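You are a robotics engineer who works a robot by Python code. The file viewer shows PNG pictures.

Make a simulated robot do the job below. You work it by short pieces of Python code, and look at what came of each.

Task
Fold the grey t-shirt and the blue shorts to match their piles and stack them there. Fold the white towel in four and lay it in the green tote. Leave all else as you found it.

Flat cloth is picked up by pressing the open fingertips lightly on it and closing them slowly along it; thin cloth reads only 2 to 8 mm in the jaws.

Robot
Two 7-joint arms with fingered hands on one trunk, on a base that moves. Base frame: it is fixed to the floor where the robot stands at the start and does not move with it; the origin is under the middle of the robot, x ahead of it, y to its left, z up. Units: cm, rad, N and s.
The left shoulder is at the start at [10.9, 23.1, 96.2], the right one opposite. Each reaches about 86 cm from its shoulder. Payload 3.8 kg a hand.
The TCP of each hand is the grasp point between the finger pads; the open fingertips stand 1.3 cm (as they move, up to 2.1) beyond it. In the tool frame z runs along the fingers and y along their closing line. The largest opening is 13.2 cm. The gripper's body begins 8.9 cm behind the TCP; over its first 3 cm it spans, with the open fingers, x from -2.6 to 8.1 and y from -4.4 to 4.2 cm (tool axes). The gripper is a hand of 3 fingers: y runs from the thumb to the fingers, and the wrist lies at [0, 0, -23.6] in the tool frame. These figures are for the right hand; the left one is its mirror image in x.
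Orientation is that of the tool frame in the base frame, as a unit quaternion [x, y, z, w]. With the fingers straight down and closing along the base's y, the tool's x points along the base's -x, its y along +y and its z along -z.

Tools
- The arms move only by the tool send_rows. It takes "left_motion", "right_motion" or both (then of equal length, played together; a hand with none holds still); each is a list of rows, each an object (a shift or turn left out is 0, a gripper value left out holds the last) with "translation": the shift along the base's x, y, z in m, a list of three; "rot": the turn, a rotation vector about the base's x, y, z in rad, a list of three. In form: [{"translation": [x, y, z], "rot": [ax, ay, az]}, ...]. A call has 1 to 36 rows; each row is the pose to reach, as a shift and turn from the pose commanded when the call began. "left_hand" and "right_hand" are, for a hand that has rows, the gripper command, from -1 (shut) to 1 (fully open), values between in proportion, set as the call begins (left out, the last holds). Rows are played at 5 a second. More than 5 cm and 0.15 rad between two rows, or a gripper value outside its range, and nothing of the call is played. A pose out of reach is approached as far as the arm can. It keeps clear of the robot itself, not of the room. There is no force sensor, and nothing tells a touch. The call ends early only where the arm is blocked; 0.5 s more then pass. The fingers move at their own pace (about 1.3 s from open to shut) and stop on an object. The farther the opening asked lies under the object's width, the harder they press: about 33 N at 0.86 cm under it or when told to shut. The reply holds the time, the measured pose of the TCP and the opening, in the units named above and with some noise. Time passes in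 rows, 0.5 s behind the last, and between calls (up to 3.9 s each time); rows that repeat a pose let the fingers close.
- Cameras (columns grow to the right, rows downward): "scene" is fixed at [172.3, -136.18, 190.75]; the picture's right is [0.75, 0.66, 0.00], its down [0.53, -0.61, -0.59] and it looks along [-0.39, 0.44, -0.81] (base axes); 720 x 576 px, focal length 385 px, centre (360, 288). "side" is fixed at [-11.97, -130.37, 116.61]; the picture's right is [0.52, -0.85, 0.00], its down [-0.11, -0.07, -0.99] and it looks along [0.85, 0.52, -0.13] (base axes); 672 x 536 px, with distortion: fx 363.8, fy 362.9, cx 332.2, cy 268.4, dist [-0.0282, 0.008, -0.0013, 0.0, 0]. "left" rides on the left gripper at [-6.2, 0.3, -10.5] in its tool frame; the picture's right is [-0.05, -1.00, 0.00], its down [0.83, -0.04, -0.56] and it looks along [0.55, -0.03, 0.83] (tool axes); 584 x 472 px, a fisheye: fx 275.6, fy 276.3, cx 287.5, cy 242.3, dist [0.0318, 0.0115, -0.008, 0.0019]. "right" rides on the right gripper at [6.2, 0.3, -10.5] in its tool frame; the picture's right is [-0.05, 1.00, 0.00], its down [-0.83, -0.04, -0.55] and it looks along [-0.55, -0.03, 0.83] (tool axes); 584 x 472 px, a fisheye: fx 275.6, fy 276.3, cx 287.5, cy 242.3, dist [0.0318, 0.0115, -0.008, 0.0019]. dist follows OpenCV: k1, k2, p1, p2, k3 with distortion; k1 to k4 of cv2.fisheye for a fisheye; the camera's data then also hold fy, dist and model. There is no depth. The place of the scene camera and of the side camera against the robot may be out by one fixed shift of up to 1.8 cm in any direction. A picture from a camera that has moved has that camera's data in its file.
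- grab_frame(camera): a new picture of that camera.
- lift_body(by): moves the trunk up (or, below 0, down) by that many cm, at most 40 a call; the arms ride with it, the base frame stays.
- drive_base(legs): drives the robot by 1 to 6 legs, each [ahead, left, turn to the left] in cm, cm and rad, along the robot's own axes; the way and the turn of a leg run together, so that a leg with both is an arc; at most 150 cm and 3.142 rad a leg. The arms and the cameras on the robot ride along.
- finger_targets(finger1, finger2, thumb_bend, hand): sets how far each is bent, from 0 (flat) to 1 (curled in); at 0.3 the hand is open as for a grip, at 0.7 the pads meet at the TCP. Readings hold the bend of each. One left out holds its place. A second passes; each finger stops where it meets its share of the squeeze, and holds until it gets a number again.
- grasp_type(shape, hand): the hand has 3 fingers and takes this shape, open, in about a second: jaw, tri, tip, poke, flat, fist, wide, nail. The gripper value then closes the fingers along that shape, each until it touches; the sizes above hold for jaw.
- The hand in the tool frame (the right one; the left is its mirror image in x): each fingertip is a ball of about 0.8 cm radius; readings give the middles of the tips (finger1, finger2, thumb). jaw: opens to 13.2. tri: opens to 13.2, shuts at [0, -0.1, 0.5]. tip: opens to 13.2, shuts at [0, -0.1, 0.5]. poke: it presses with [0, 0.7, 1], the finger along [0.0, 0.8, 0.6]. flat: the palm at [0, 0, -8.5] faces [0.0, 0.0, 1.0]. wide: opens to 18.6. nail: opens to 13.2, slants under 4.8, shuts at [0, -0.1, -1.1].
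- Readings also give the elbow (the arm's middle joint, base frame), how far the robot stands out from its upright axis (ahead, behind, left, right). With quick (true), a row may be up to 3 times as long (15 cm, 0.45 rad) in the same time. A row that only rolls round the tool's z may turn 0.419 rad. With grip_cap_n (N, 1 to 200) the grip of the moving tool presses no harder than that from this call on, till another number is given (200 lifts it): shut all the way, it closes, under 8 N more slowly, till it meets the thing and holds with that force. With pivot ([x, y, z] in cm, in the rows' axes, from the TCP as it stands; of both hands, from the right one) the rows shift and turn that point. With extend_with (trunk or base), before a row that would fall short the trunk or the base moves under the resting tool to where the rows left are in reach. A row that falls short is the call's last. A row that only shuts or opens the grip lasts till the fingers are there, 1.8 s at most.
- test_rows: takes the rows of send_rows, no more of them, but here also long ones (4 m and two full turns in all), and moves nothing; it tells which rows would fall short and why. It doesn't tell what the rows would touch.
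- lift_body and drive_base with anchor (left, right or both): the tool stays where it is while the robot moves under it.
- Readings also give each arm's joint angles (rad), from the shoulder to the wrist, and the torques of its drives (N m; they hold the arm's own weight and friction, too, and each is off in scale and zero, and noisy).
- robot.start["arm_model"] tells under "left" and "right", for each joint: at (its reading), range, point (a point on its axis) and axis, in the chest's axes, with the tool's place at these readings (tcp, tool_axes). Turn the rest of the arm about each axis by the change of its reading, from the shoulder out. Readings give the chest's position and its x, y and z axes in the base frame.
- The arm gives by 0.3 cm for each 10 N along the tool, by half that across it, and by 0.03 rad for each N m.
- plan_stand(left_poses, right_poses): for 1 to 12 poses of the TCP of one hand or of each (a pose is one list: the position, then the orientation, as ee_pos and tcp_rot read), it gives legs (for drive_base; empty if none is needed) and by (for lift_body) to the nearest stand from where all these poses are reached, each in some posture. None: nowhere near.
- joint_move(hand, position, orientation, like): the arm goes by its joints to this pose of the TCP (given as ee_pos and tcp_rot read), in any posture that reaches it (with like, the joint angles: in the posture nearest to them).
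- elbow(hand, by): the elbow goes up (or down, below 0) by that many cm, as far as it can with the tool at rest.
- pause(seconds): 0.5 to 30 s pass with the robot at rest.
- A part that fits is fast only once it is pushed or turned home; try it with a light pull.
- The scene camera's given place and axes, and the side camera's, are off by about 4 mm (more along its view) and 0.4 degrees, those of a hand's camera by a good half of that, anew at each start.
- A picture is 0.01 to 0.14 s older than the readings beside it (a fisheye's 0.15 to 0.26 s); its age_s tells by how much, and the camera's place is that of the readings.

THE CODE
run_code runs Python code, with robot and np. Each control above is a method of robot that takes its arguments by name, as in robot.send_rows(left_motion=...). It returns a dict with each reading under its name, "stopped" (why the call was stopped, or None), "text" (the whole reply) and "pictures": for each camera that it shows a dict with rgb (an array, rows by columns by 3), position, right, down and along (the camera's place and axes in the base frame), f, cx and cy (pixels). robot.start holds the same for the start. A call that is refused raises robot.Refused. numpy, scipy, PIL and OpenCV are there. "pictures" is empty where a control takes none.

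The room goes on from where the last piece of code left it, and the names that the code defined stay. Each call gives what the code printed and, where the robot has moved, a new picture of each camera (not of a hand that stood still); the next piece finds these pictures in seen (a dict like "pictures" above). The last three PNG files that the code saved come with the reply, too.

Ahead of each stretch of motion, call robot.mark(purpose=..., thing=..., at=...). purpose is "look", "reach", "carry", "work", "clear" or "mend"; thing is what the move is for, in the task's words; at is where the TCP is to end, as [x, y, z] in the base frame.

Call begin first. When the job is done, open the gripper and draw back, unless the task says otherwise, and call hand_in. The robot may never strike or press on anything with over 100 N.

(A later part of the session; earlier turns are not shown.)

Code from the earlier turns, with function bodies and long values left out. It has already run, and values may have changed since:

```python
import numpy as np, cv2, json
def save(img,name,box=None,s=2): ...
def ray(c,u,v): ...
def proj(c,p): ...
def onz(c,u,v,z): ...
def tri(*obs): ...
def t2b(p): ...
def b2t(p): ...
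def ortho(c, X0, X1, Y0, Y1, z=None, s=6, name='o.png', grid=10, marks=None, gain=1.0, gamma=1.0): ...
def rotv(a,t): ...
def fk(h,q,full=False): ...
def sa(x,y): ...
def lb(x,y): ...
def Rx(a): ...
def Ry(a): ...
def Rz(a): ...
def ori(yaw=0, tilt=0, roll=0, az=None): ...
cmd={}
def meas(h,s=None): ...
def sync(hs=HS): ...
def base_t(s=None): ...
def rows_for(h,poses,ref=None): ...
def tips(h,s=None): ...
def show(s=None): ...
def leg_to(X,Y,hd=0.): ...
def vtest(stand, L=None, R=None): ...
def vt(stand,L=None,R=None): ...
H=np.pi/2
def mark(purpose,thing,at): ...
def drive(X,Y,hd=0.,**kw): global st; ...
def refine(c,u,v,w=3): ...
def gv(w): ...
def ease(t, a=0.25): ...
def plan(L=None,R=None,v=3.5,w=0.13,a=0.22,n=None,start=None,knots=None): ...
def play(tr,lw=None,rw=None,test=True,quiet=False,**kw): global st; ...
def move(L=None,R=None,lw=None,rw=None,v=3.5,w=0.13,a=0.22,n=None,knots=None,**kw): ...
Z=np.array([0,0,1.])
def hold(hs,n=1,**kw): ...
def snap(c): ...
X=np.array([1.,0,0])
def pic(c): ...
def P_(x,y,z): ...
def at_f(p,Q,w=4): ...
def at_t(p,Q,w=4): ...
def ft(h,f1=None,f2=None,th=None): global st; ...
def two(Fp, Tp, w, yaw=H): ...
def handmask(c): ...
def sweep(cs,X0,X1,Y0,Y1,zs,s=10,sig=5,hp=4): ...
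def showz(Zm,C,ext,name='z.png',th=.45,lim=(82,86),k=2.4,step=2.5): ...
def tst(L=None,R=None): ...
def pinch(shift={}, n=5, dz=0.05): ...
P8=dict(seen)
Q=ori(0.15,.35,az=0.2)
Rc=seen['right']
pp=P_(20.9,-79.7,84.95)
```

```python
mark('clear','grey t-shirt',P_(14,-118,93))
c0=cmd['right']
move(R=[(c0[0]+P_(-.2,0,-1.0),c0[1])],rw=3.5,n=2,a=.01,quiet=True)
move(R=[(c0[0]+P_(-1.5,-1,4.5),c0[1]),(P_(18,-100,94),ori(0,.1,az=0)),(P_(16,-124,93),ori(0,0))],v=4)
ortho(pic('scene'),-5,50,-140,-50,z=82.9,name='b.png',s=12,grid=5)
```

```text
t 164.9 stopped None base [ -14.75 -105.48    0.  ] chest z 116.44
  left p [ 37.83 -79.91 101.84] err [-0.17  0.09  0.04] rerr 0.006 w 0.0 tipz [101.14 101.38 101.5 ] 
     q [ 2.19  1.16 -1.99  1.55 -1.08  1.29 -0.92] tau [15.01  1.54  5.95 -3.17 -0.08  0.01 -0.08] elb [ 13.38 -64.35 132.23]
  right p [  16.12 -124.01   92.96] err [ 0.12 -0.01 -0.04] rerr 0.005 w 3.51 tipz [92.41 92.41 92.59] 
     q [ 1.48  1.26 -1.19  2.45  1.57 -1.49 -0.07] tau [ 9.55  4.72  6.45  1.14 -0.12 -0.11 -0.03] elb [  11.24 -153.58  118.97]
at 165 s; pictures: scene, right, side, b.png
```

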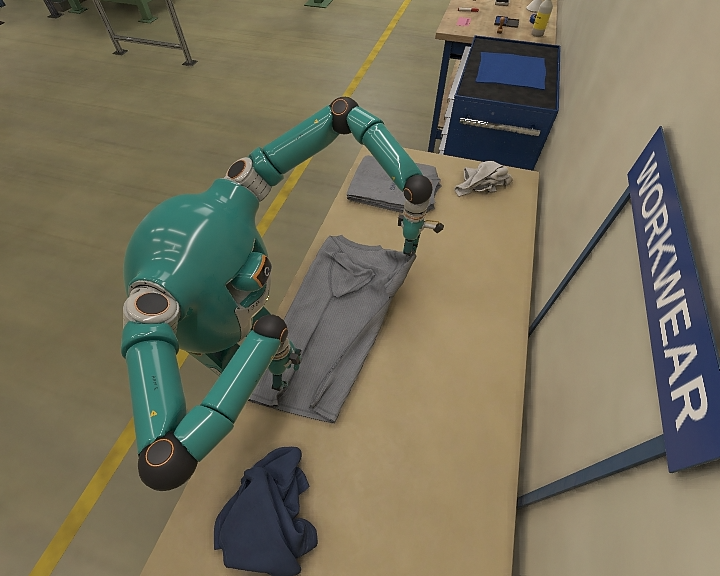

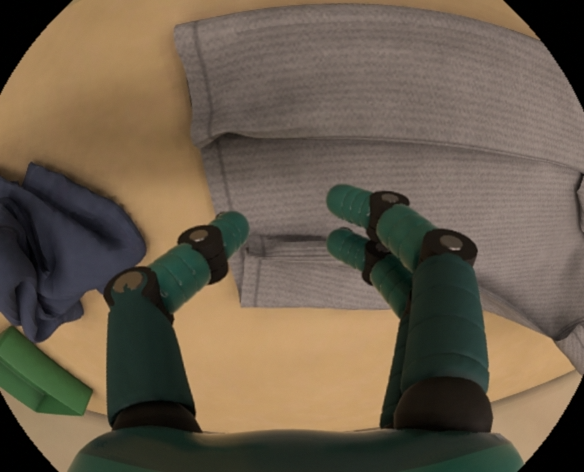

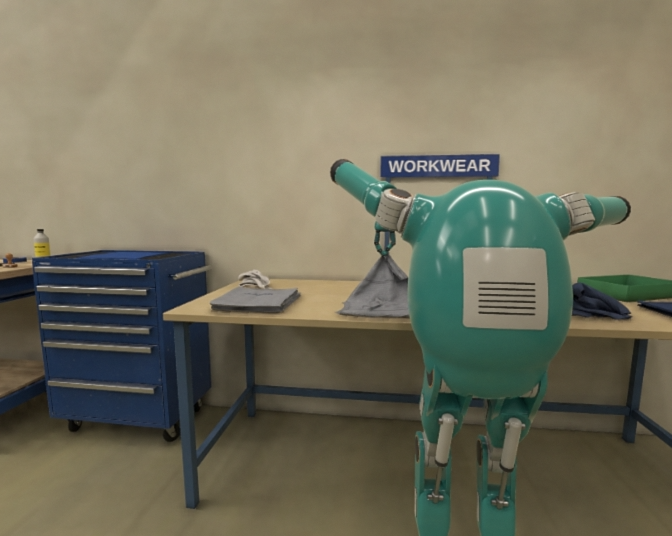

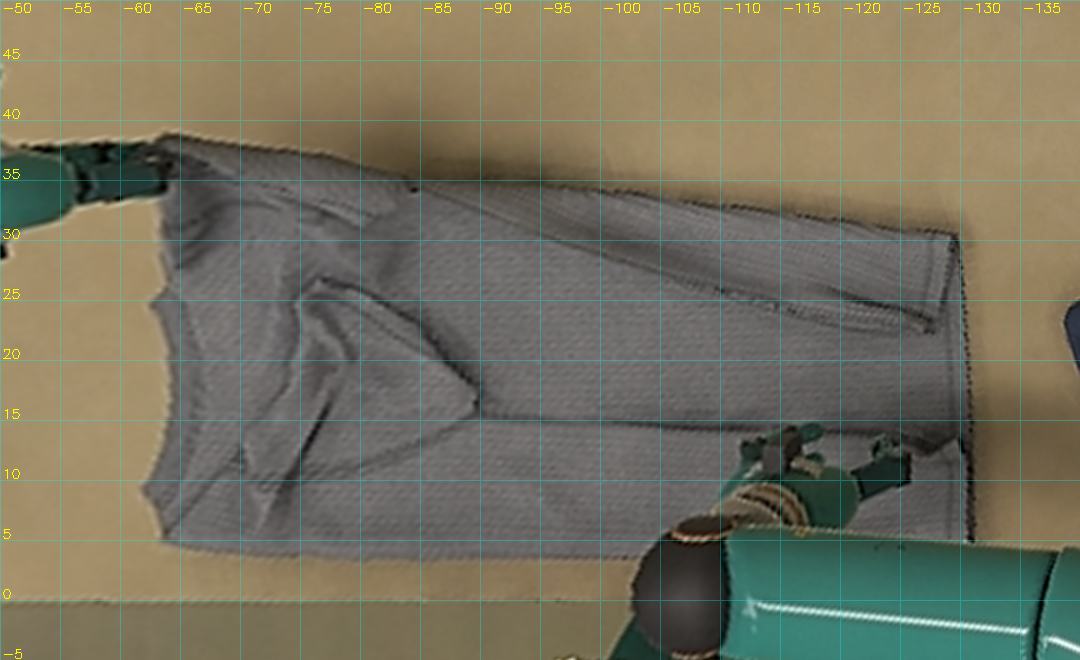

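```python
mark('work','grey t-shirt',P_(12,-78.5,86.5))
move(L=[(P_(31,-79.5,104),ori(0,0)),(P_(21.5,-79,99),ori(0,0)),(P_(14.5,-78.7,89.5),ori(-.2,-.1,az=0))],v=2.5)
ortho(pic('scene'),-5,50,-140,-50,z=83.2,name='b.png',s=12,grid=5)
```

```text
t 168.7 stopped None base [ -14.75 -105.48    0.  ] chest z 116.38
  left p [ 14.42 -78.71  89.53] err [-0.08 -0.01  0.03] rerr 0.006 w 0.0 tipz [88.68 89.2  89.18] 
     q [ 2.09  1.5  -2.17  2.42 -1.52  1.04 -0.59] tau [ 9.63  0.24  4.75  0.13 -0.03  0.07 -0.04] elb [  6.1  -56.05 128.89]
  right p [  16.1  -124.02   92.98] err [ 0.1  -0.02 -0.02] rerr 0.004 w 3.51 tipz [92.42 92.43 92.62] 
     q [ 1.48  1.26 -1.19  2.44  1.57 -1.49 -0.07] tau [ 8.81  4.59  6.33  1.23 -0.12  0.   -0.1 ] elb [  11.24 -153.58  118.97]
at 169 s; pictures: scene, left, side, b.png
```

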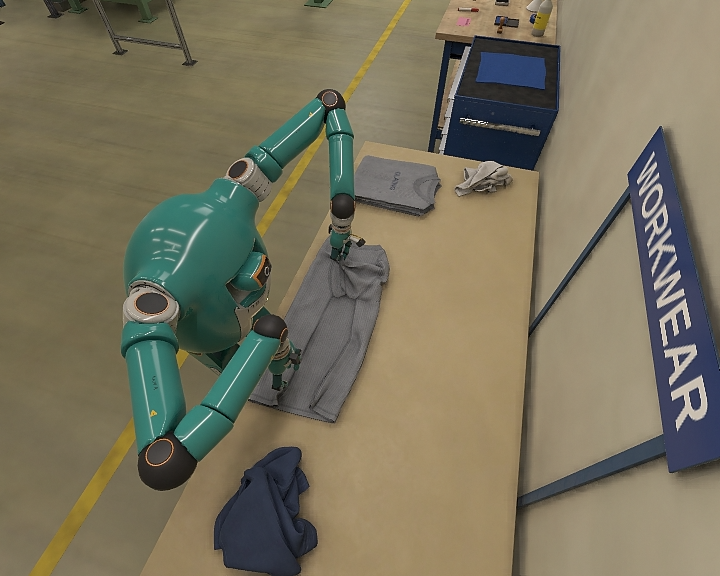

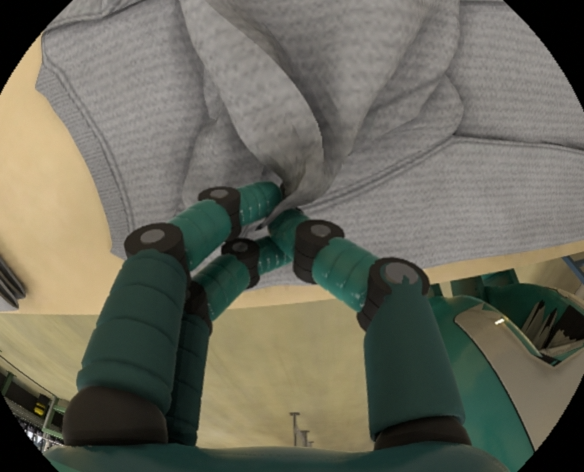

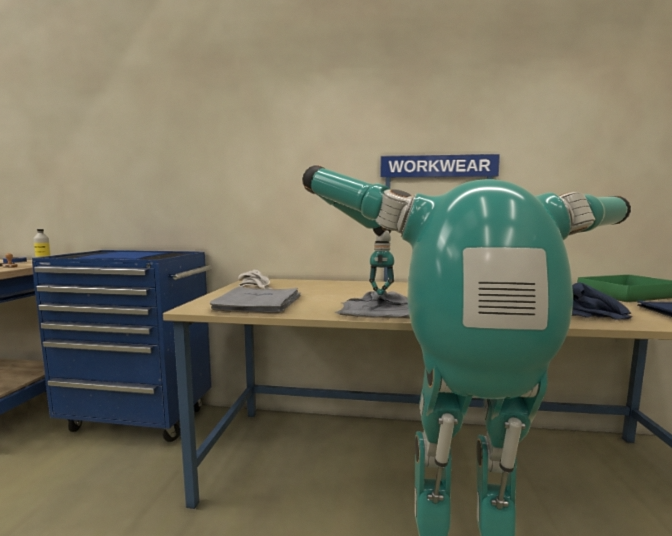

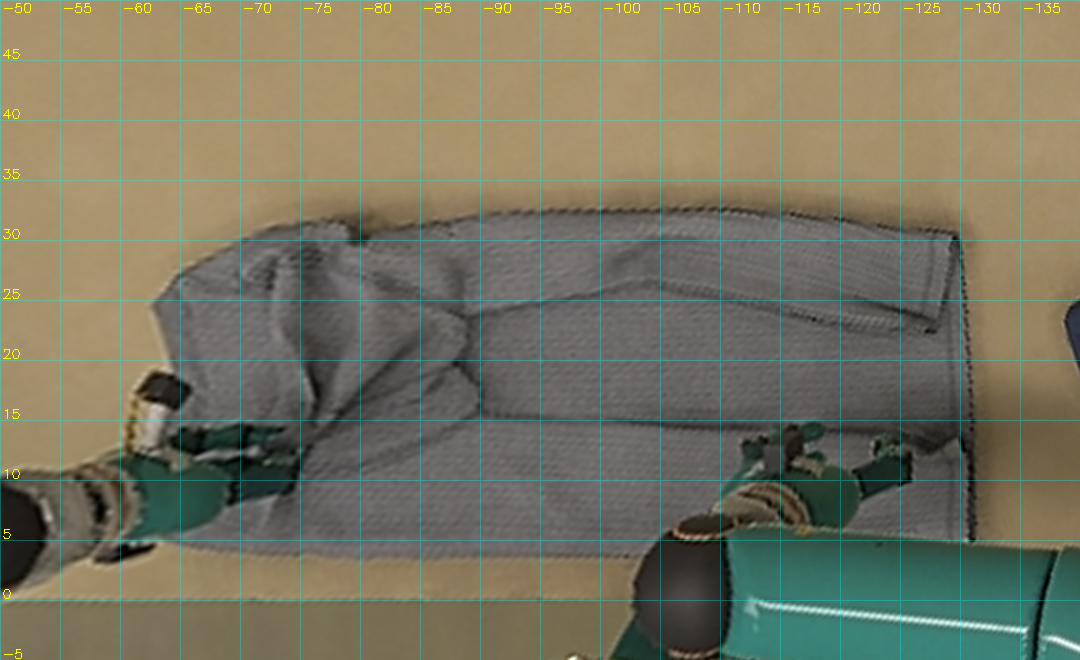

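```python
save(seen['scene']['rgb'],'a.png',(315,230,405,320),11)
ortho(seen['left'],0,40,-105,-55,z=83.5,name='b.png',s=18,grid=5)
save(P8['scene']['rgb'],'c.png',(315,230,425,320),9)
```

```text
at 169 s; pictures: a.png, b.png, c.png
```

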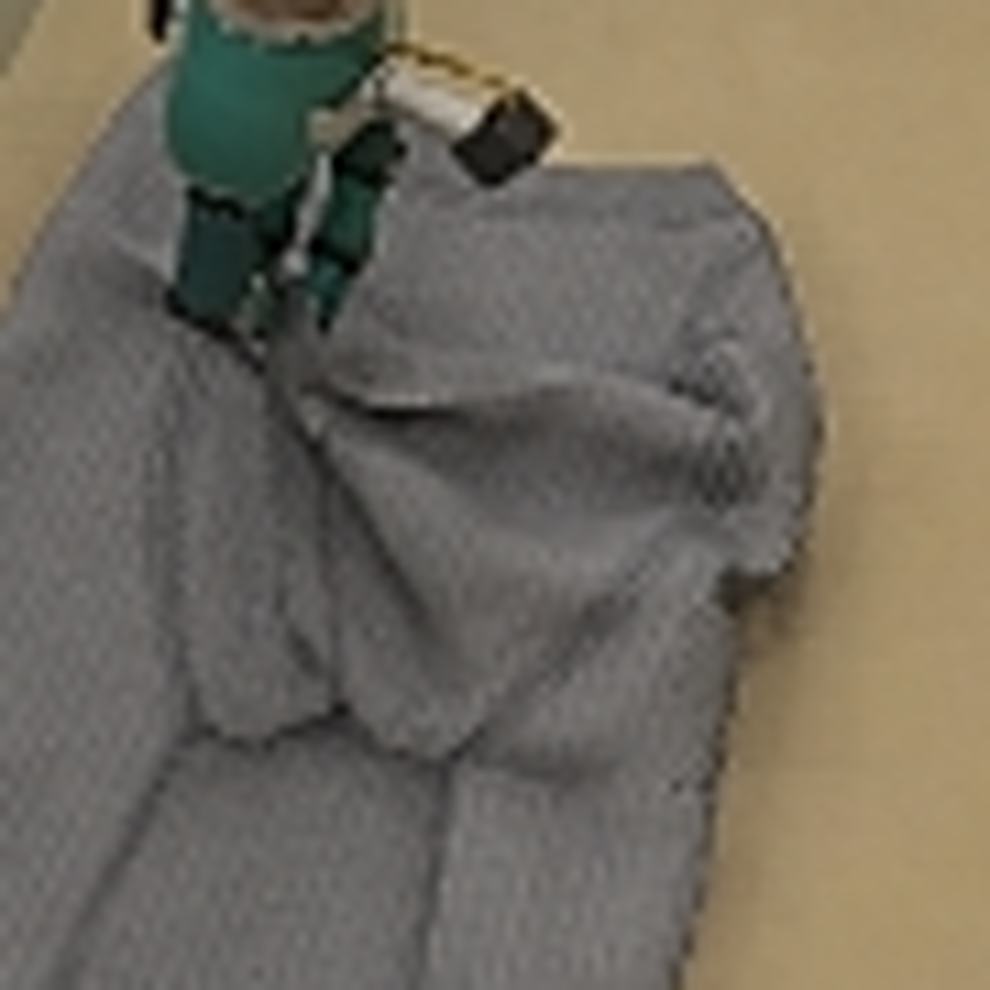

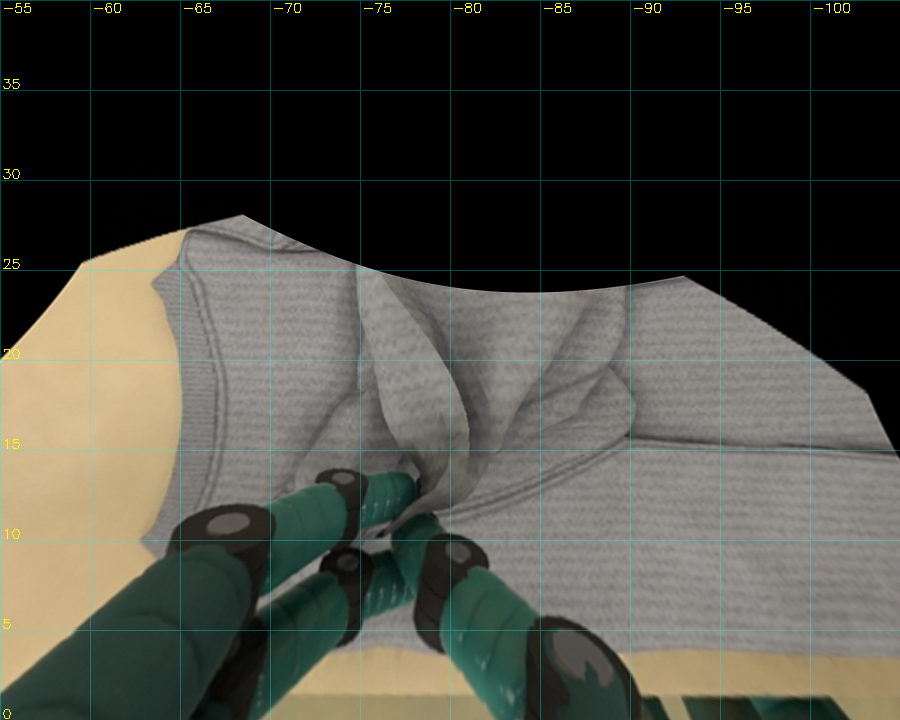

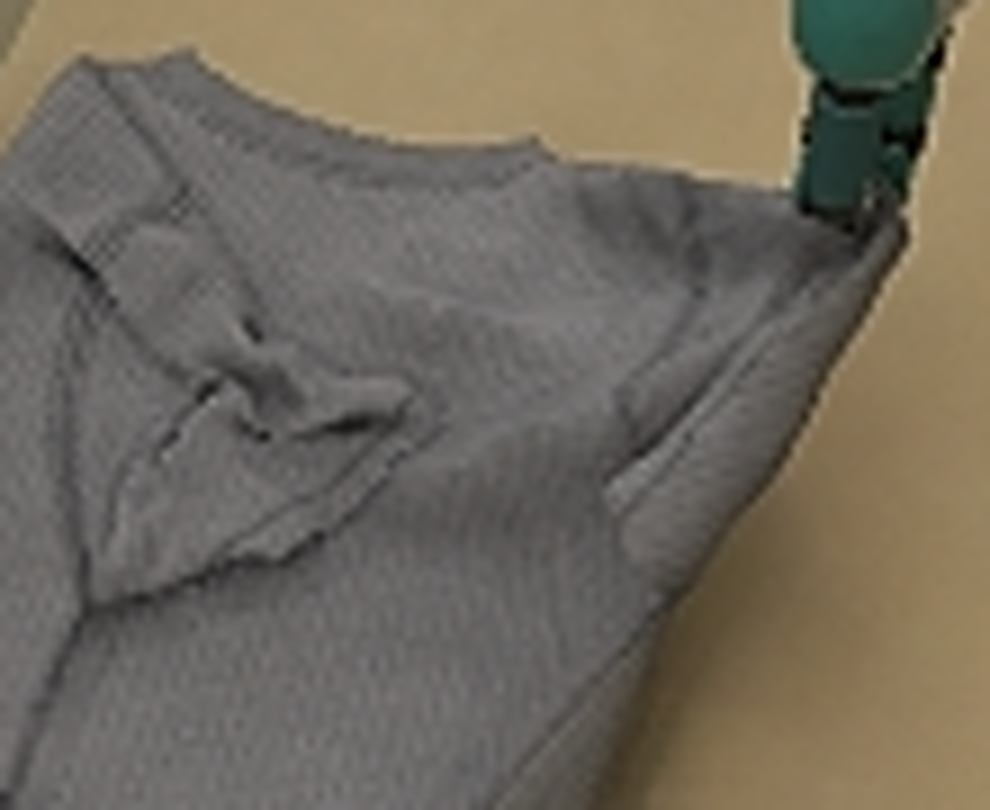

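```python
Rc=snap('right')
print(b2t(tri((Rc,254,238),(seen['scene'],308.5,407))[0]))
Q=ori(H-.1,0)
pp=P_(23.6,-126.3,84.15)
mark('mend','grey t-shirt',pp)
move(R=[(pp+Z*3,Q)],rw=4,v=3)
ortho(pic('right'),10,40,-140,-105,z=83.4,name='b.png',s=24,grid=5,marks=tips('right'))
```

```text
[  22.47 -127.53   83.46]
t 172.1 stopped None base [ -14.75 -105.48    0.  ] chest z 116.4
  left p [ 14.42 -78.71  89.53] err [-0.08 -0.01  0.03] rerr 0.005 w 0.0 tipz [88.68 89.2  89.18] 
     q [ 2.1   1.51 -2.17  2.42 -1.52  1.04 -0.59] tau [ 8.78  0.62  4.51 -0.2   0.03  0.02 -0.12] elb [  5.64 -55.73 129.3 ]
  right p [  23.67 -126.36   87.17] err [ 0.07 -0.06  0.02] rerr 0.006 w 4.05 tipz [86.65 86.64 86.85] 
     q [ 1.4   1.22 -1.29  2.16  1.45 -1.4  -1.79] tau [10.56  5.64  6.66  1.72 -0.18 -0.2  -0.06] elb [  11.88 -153.13  116.37]
at 172 s; pictures: scene, right, side, b.png
```

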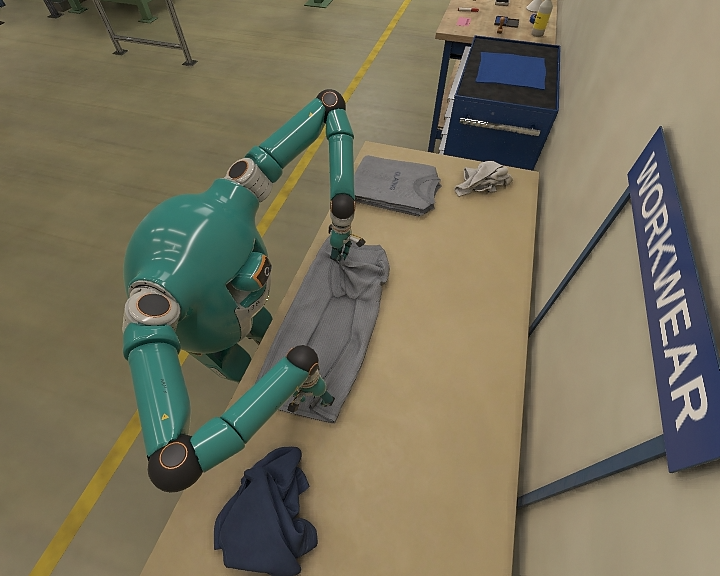

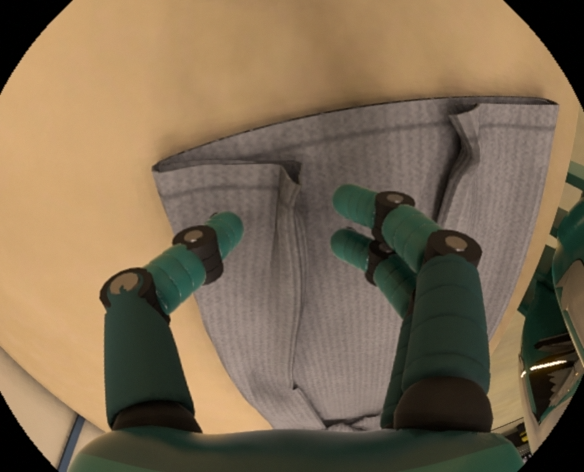

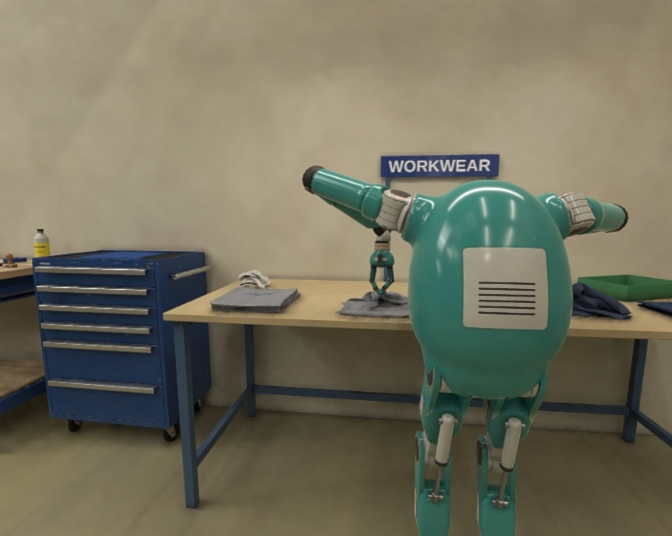

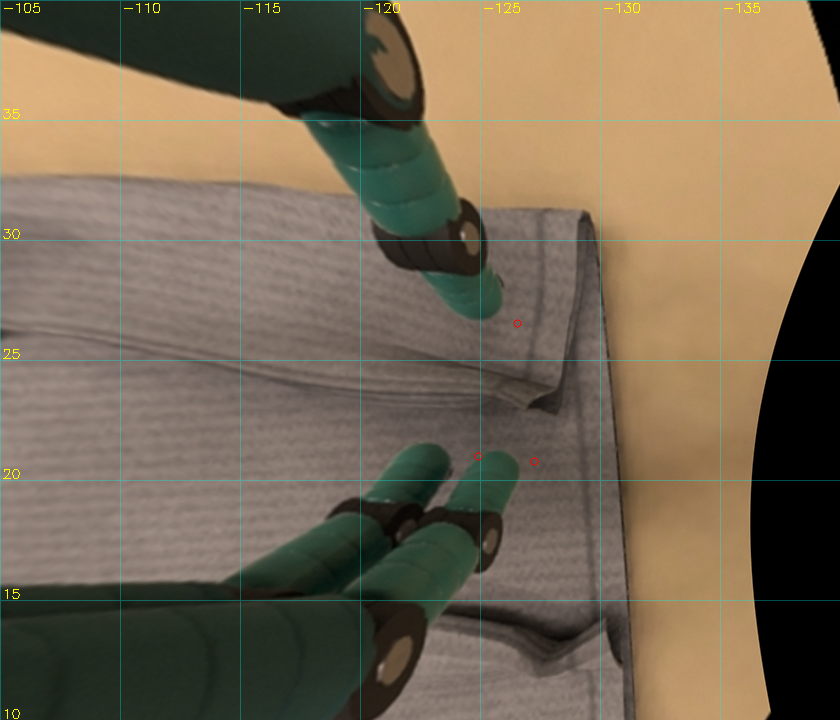

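```python
pp=P_(23.7,-126.1,84.05)
move(R=[(pp,Q)],v=1.5,quiet=True)
pinch({'right':[0,0,0]},n=5,dz=0)
mark('mend','grey t-shirt',P_(52.5,-79.5,86))
move(L=[(P_(22,-79,99),ori(0,0)),(P_(31,-79,104),ori(0,0)),(P_(44,-79,98.5),ori(.1,.1,az=0)),(P_(52.3,-79,86.5),ori(.2,.22,az=0))],
     R=[(P_(26,-127,88.5),ori(H-.05)),(P_(31,-127.8,91.5),ori(H)),(P_(36.3,-128,89),ori(H)),(P_(38.8,-128,85.3),ori(H))],v=3)
ortho(pic('scene'),-5,60,-140,-50,z=82.9,name='b.png',s=12,grid=5)
```

```text
[0.01]
t 175.8 stopped None base [ -14.75 -105.48    0.  ] chest z 116.36
  left p [ 14.43 -78.71  89.53] err [-0.07 -0.01  0.03] rerr 0.005 w 0.0 tipz [88.68 89.2  89.18] 
     q [ 2.1   1.51 -2.17  2.42 -1.52  1.04 -0.59] tau [ 8.86  0.58  4.42 -0.09  0.06  0.02 -0.07] elb [  5.64 -55.73 129.3 ]
  right p [  23.81 -126.09   84.11] err [0.11 0.01 0.06] rerr 0.006 w 0.01 tipz [83.5  83.44 83.61] 
     q [ 1.38  1.19 -1.34  2.13  1.38 -1.35 -1.78] tau [10.33  5.64  6.84  2.19 -0.08 -0.07 -0.02] elb [  12.15 -152.51  114.77]
t 180.7 stopped None base [ -14.75 -105.48    0.  ] chest z 116.34
  left p [ 52.27 -79.01  86.54] err [-0.03 -0.01  0.04] rerr 0.004 w 0.0 tipz [86.07 85.84 86.23] 
     q [ 1.8   0.82 -1.94  0.98 -1.17  0.95 -0.93] tau [18.75  5.57  4.56 -3.06 -0.2  -0.28 -0.07] elb [ 20.57 -70.42 120.4 ]
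  right p [  38.89 -128.02   85.29] err [ 0.09 -0.02 -0.01] rerr 0.003 w 0.01 tipz [84.78 84.63 84.79] 
     q [ 1.48  0.98 -1.32  1.49  1.52 -1.39 -2.33] tau [14.29  6.4   7.63  1.64 -0.24  0.01 -0.02] elb [  16.44 -147.07  114.68]
at 181 s; pictures: scene, right, left, side, b.png
```

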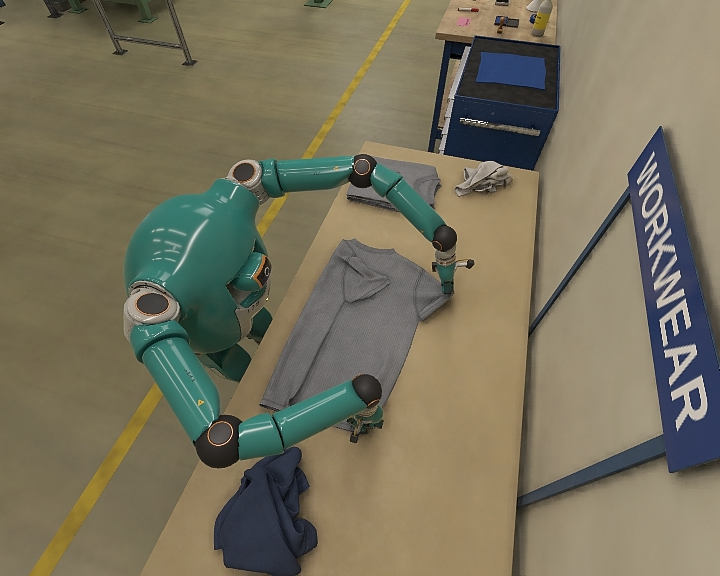

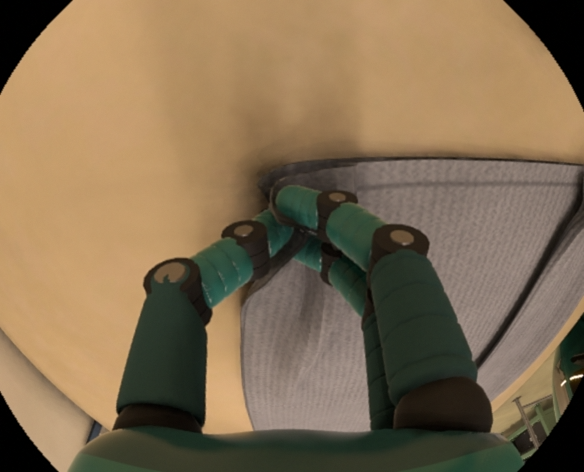

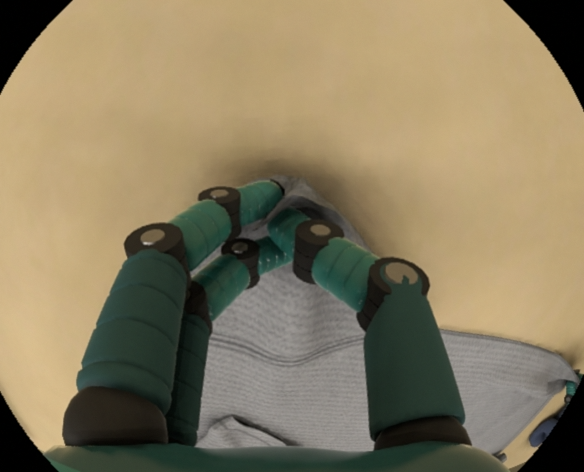

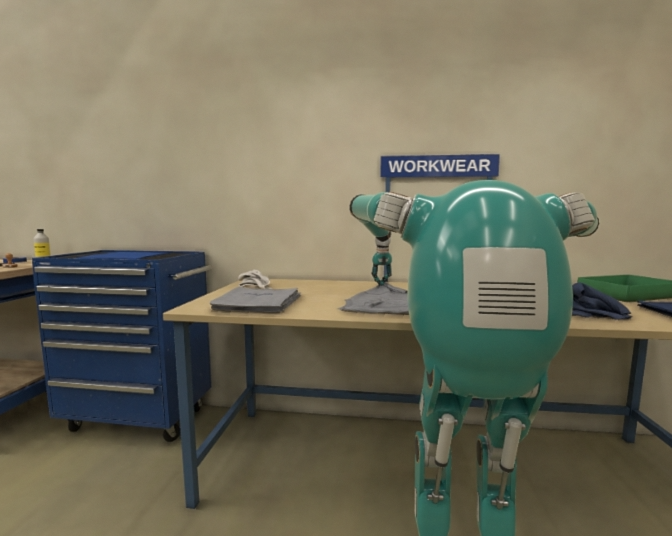

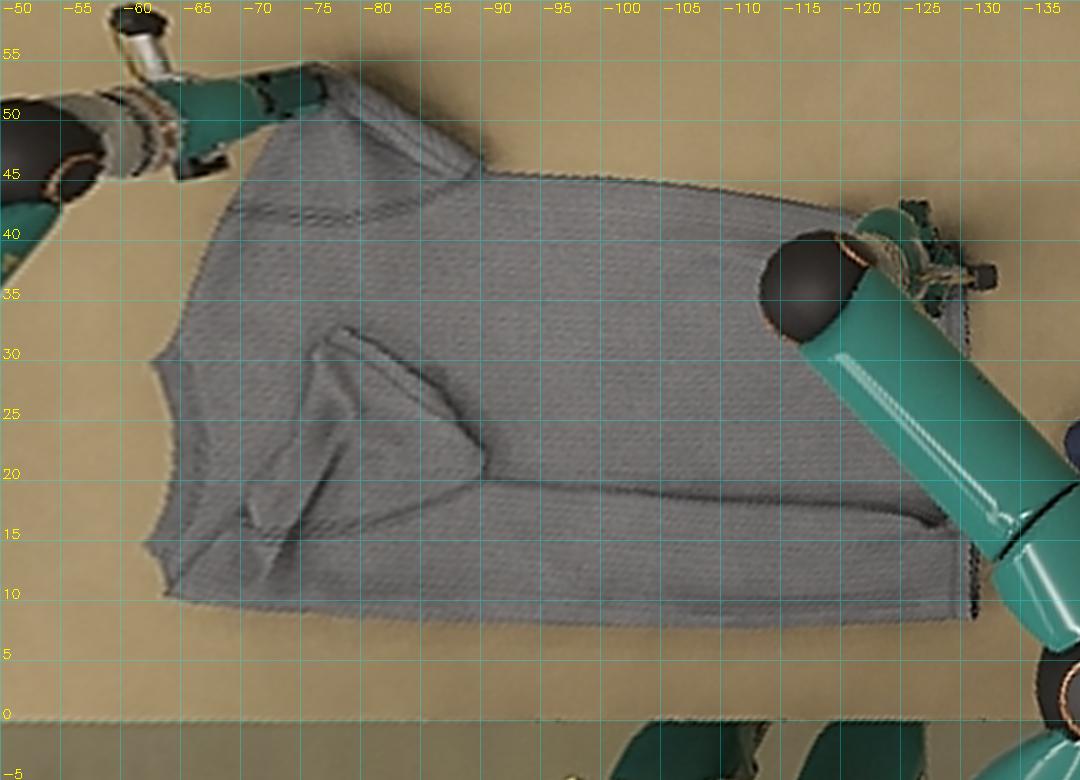

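```python
mark('work','grey t-shirt',P_(18,-79,86.5))
move(L=[(P_(46,-78.8,96),ori(.1,.15,az=0)),(P_(36.5,-78.6,101.5),ori(0,.05,az=0)),(P_(26.5,-78.5,96.5),ori(-.1,0)),(P_(20.3,-78.5,88.5),ori(-.2,0))],
     R=[(P_(37.6,-128,88),ori(H)),(P_(35.2,-128,89.6),ori(H)),(P_(32,-128,88),ori(H)),(P_(29.6,-128,85.3),ori(H))],v=2.5)
ortho(pic('scene'),-5,60,-140,-50,z=83.1,name='b.png',s=12,grid=5)
```

```text
t 185.9 stopped None base [ -14.75 -105.48    0.  ] chest z 116.39
  left p [ 20.29 -78.53  88.66] err [-0.01 -0.03  0.16] rerr 0.002 w 0.0 tipz [87.95 88.21 88.32] 
     q [ 2.05  1.45 -2.12  2.29 -1.58  0.99 -0.61] tau [ 9.89  1.09  4.76 -0.45 -0.08 -0.01 -0.06] elb [  7.48 -56.88 128.52]
  right p [  29.68 -127.95   85.35] err [0.08 0.05 0.05] rerr 0.003 w 0.01 tipz [84.84 84.69 84.85] 
     q [ 1.4   1.16 -1.3   1.91  1.47 -1.37 -2.09] tau [11.89  7.01  7.56  2.01 -0.23  0.05 -0.02] elb [  12.85 -151.77  115.57]
at 186 s; pictures: scene, right, left, side, b.png
```

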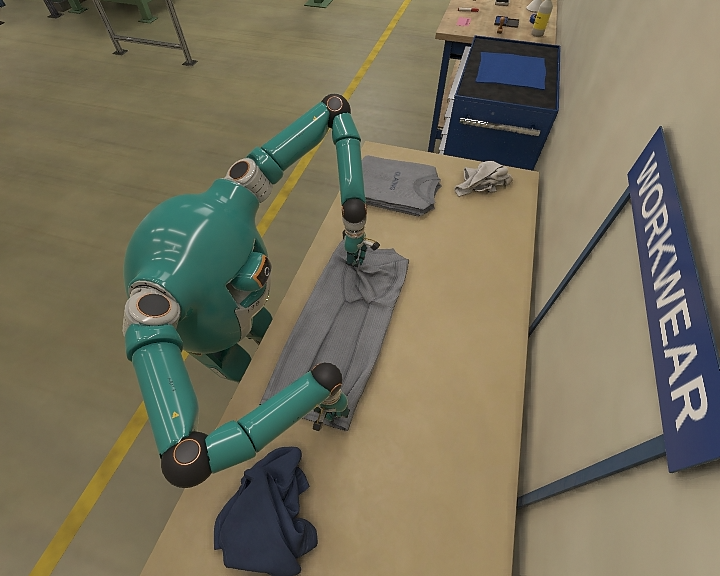

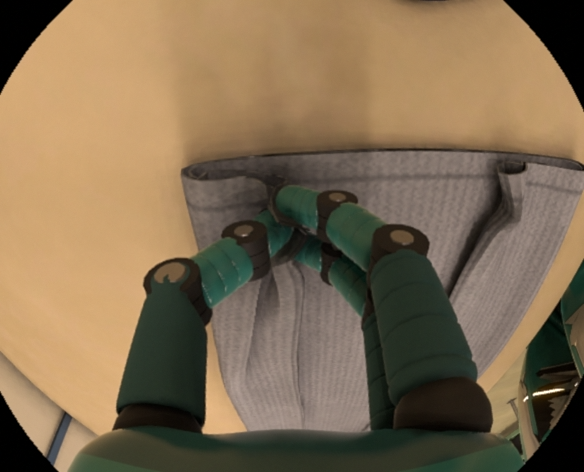

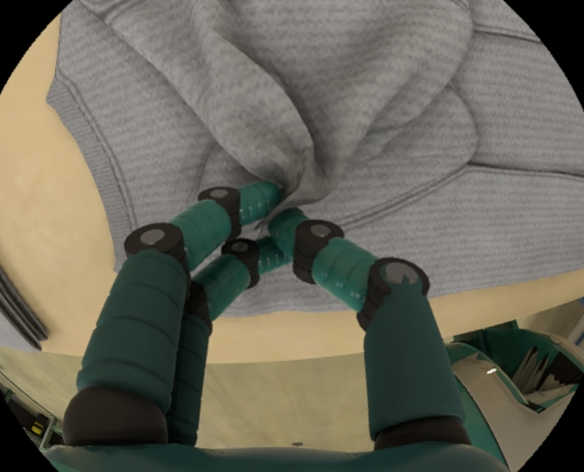

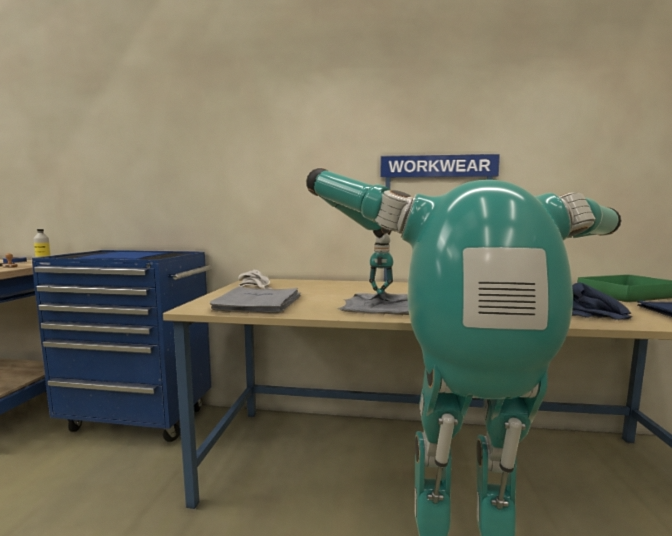

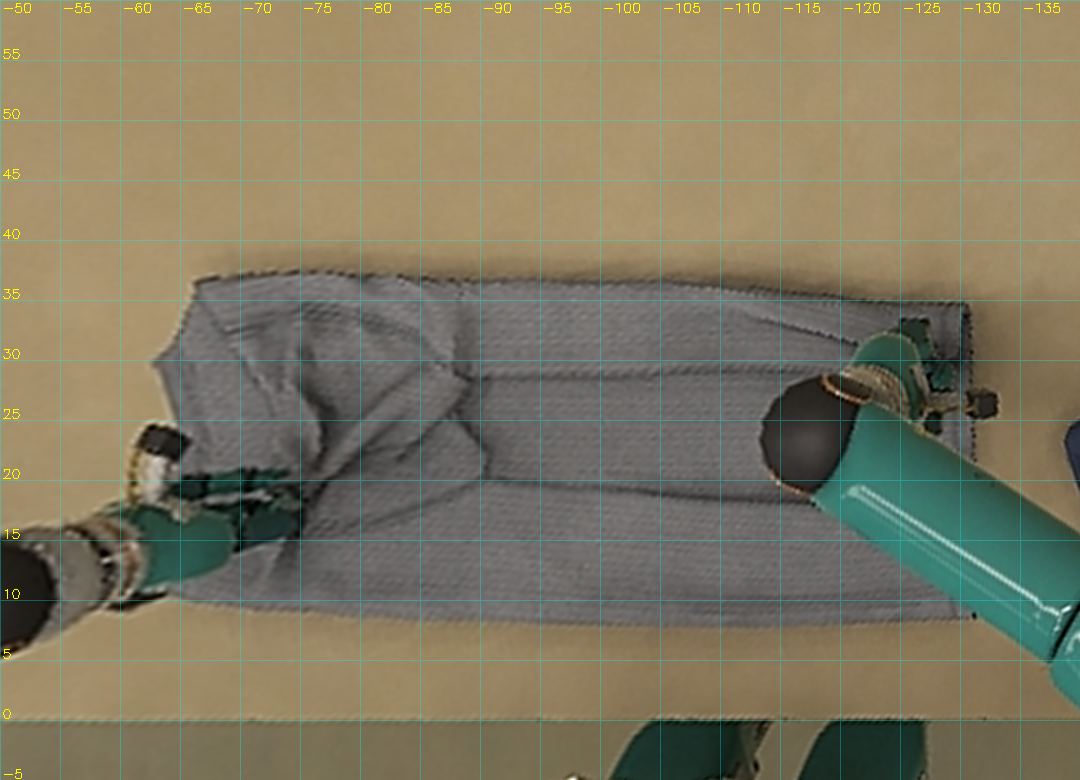

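```python
move(L=[(P_(17.3,-78.6,86.8),ori(-.3,-.05,az=0))],R=[(P_(29.4,-128,84.9),ori(H))],v=1.5,quiet=True)
ortho(pic('scene'),-5,60,-140,-50,z=83.1,name='a.png',s=12,grid=5)
mark('clear','grey t-shirt',P_(18,-79,93))
cl,cr=cmd['left'],cmd['right']
move(L=[(cl[0]+Z*.5,cl[1]),(cl[0]+Z*7+X*1,ori(-.2,0))],R=[(cr[0]+Z*.5-X*.8,cr[1]),(cr[0]+Z*7-X*1.5,cr[1])],lw=3.5,rw=3.5,n=7,knots=[1,1.3])
ortho(pic('scene'),-5,60,-140,-50,z=83.1,name='b.png',s=12,grid=5)
save(pic('side')['rgb'],'c.png',(325,270,415,330),10)
```

```text
t 189.4 stopped None base [ -14.75 -105.48    0.  ] chest z 116.37
  left p [ 18.23 -78.39  93.69] err [-0.07  0.21 -0.11] rerr 0.005 w 3.64 tipz [93.16 93.18 93.35] 
     q [ 2.18  1.56 -2.09  2.38 -1.46  1.12 -0.65] tau [ 8.84 -0.41  5.03 -1.27  0.    0.04 -0.13] elb [  3.85 -55.5  129.95]
  right p [  28.02 -128.1    91.83] err [ 0.12 -0.1  -0.07] rerr 0.004 w 3.57 tipz [91.29 91.42 91.4 ] 
     q [ 1.5   1.25 -1.25  2.02  1.59 -1.46 -2.05] tau [11.3   5.49  8.1   1.33 -0.12 -0.08  0.04] elb [  11.98 -152.95  118.89]
at 189 s; pictures: scene, right, left, side, a.png, b.png, c.png
```

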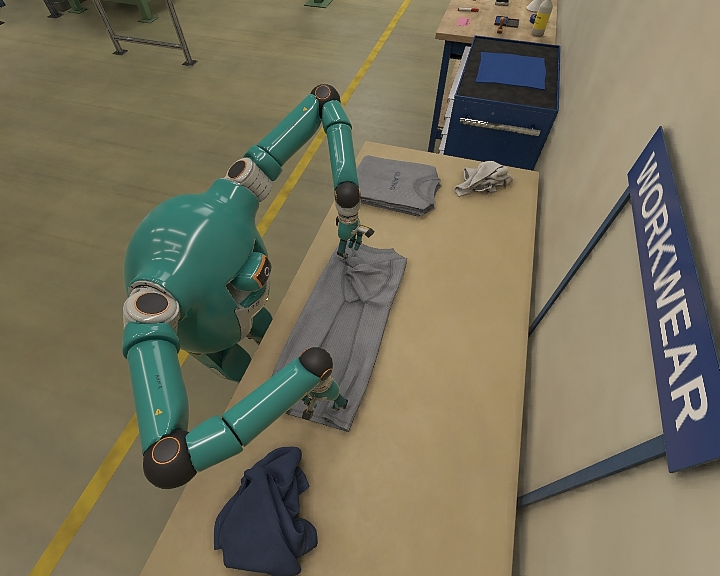

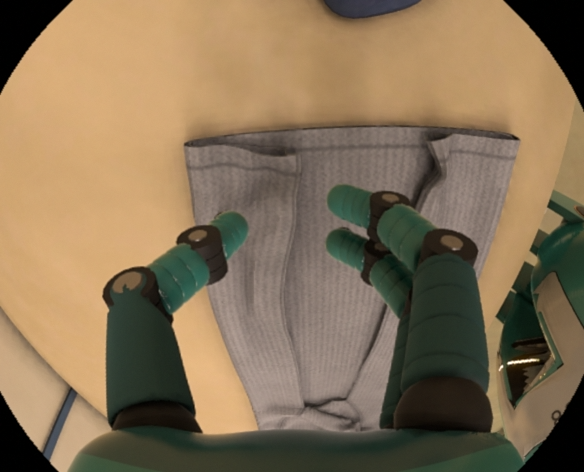

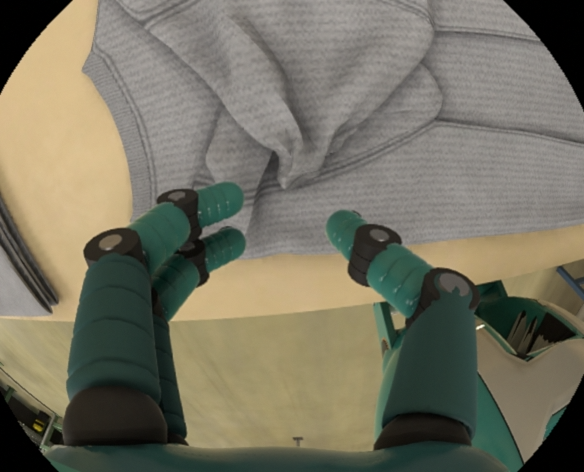

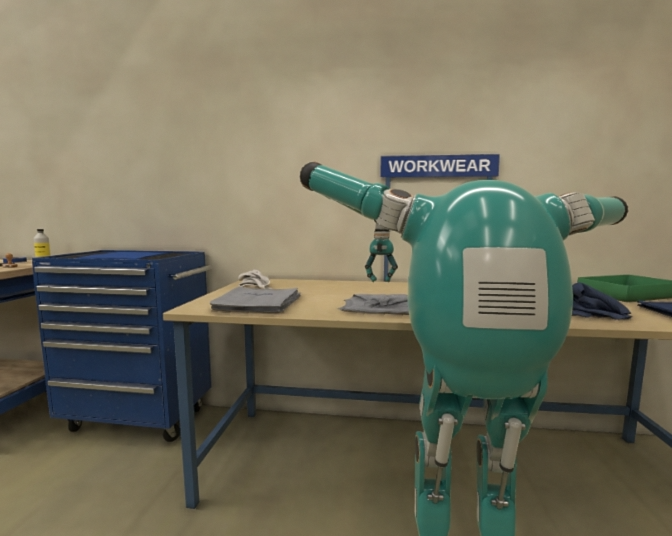

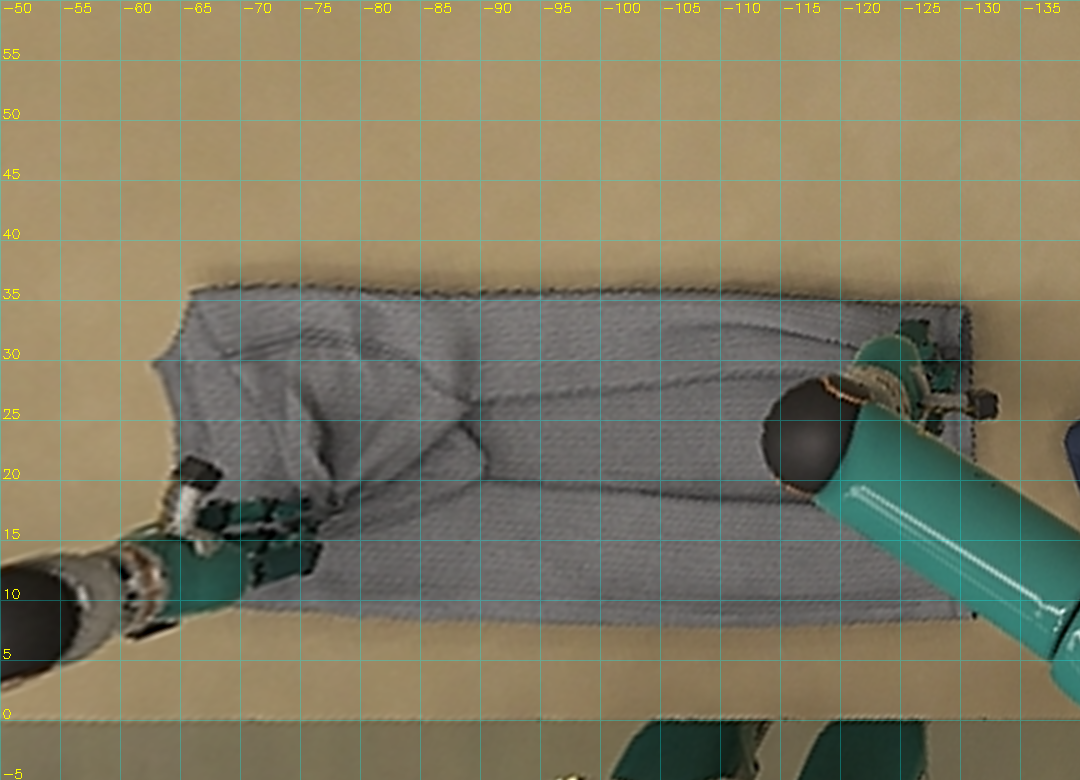

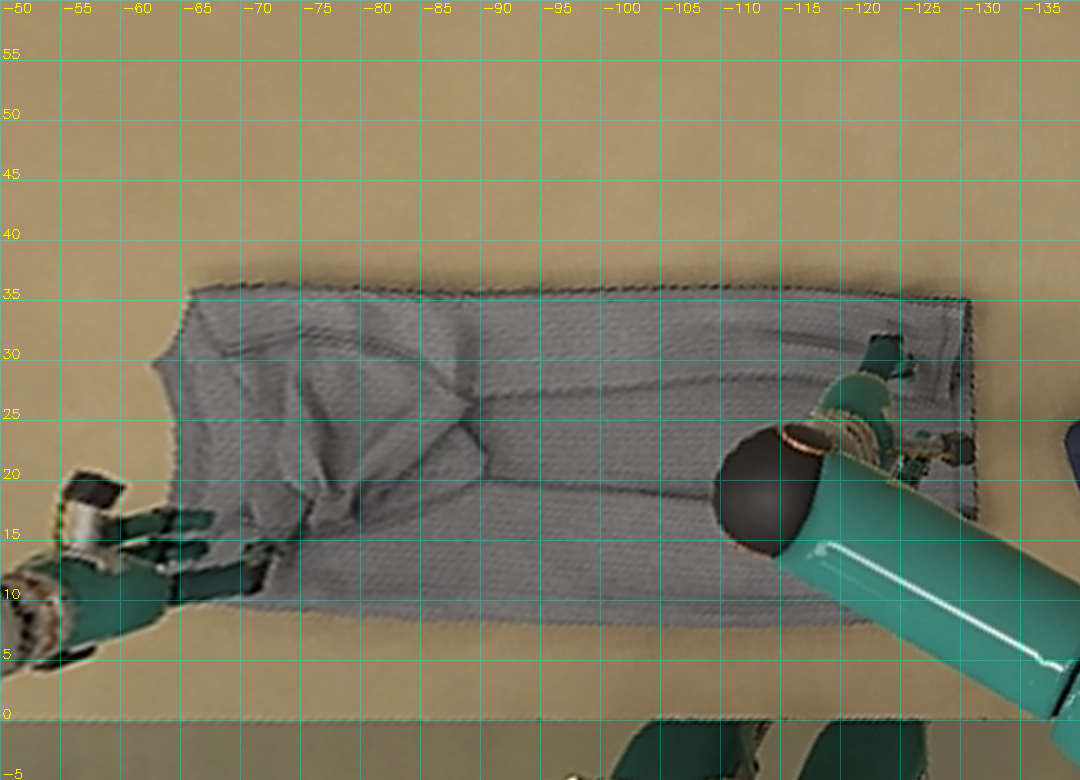

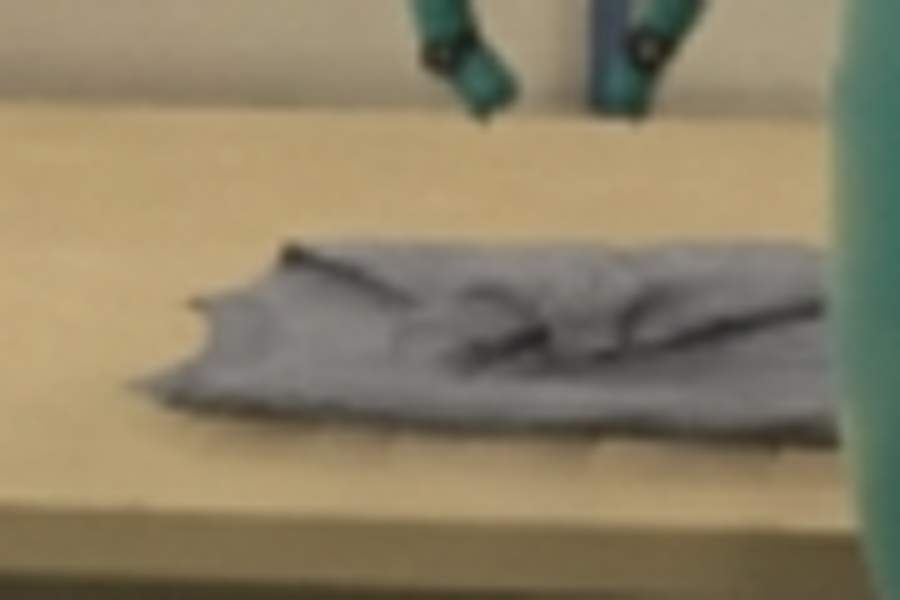

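```python
mark('reach','grey t-shirt',P_(32.6,-128,84))
drive(-20,-121.5,anchor='right')
QL=ori(0);QR=ori(0)
gl=P_(32.7,-128.0,0);gr=P_(11.2,-128.4,0)
move(L=[(P_(27,-110,95),QL),(gl+Z*88,QL)],R=[(P_(17,-129,91),ori(.7)),(gr+Z*88,QR)],lw=3.2,rw=3.2,v=4)
ortho(pic('left'),0,45,-140,-105,z=83,name='a.png',s=20,grid=5,marks=tips('left'))
ortho(pic('right'),0,45,-140,-105,z=83,name='b.png',s=20,grid=5,marks=tips('right'))
```

```text
t 193.6 stopped None base [ -20.16 -121.97   -0.01] chest z 116.36
  left p [ 12.85 -94.55  93.74] err [0. 0. 0.] rerr 0.000 w 3.64 tipz [93.21 93.23 93.4 ] 
     q [ 2.18  1.56 -2.09  2.38 -1.46  1.12 -0.65] tau [ 8.72  0.07  5.12 -0.89 -0.02 -0.01 -0.15] elb [ -1.31 -71.53 130.17]
  right p [  27.82 -128.13   91.95] err [0. 0. 0.] rerr 0.000 w 3.57 tipz [91.41 91.54 91.52] 
     q [ 1.65  0.74 -1.28  1.63  1.55 -1.53 -1.91] tau [14.33  5.74  7.63  2.03 -0.13 -0.05 -0.04] elb [  15.22 -155.19  116.95]
t 197.2 stopped None base [ -20.15 -121.98   -0.01] chest z 116.42
  left p [  32.68 -128.11   87.92] err [-0.02 -0.11 -0.08] rerr 0.000 w 3.1 tipz [87.39 87.4  87.5 ] 
     q [ 1.97  0.28 -1.83  1.02 -1.13  1.19 -0.53] tau [18.1   6.44  4.5  -2.35 -0.16 -0.05 -0.04] elb [  16.04 -105.54  121.28]
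  right p [  11.31 -128.35   88.03] err [0.11 0.05 0.03] rerr 0.005 w 3.13 tipz [87.44 87.47 87.71] 
     q [ 1.5   0.8  -1.31  2.25  1.39 -1.53  0.18] tau [11.83  4.32  7.13  2.27 -0.06 -0.01 -0.1 ] elb [  14.05 -158.18  113.16]
at 197 s; pictures: scene, right, left, side, a.png, b.png
```

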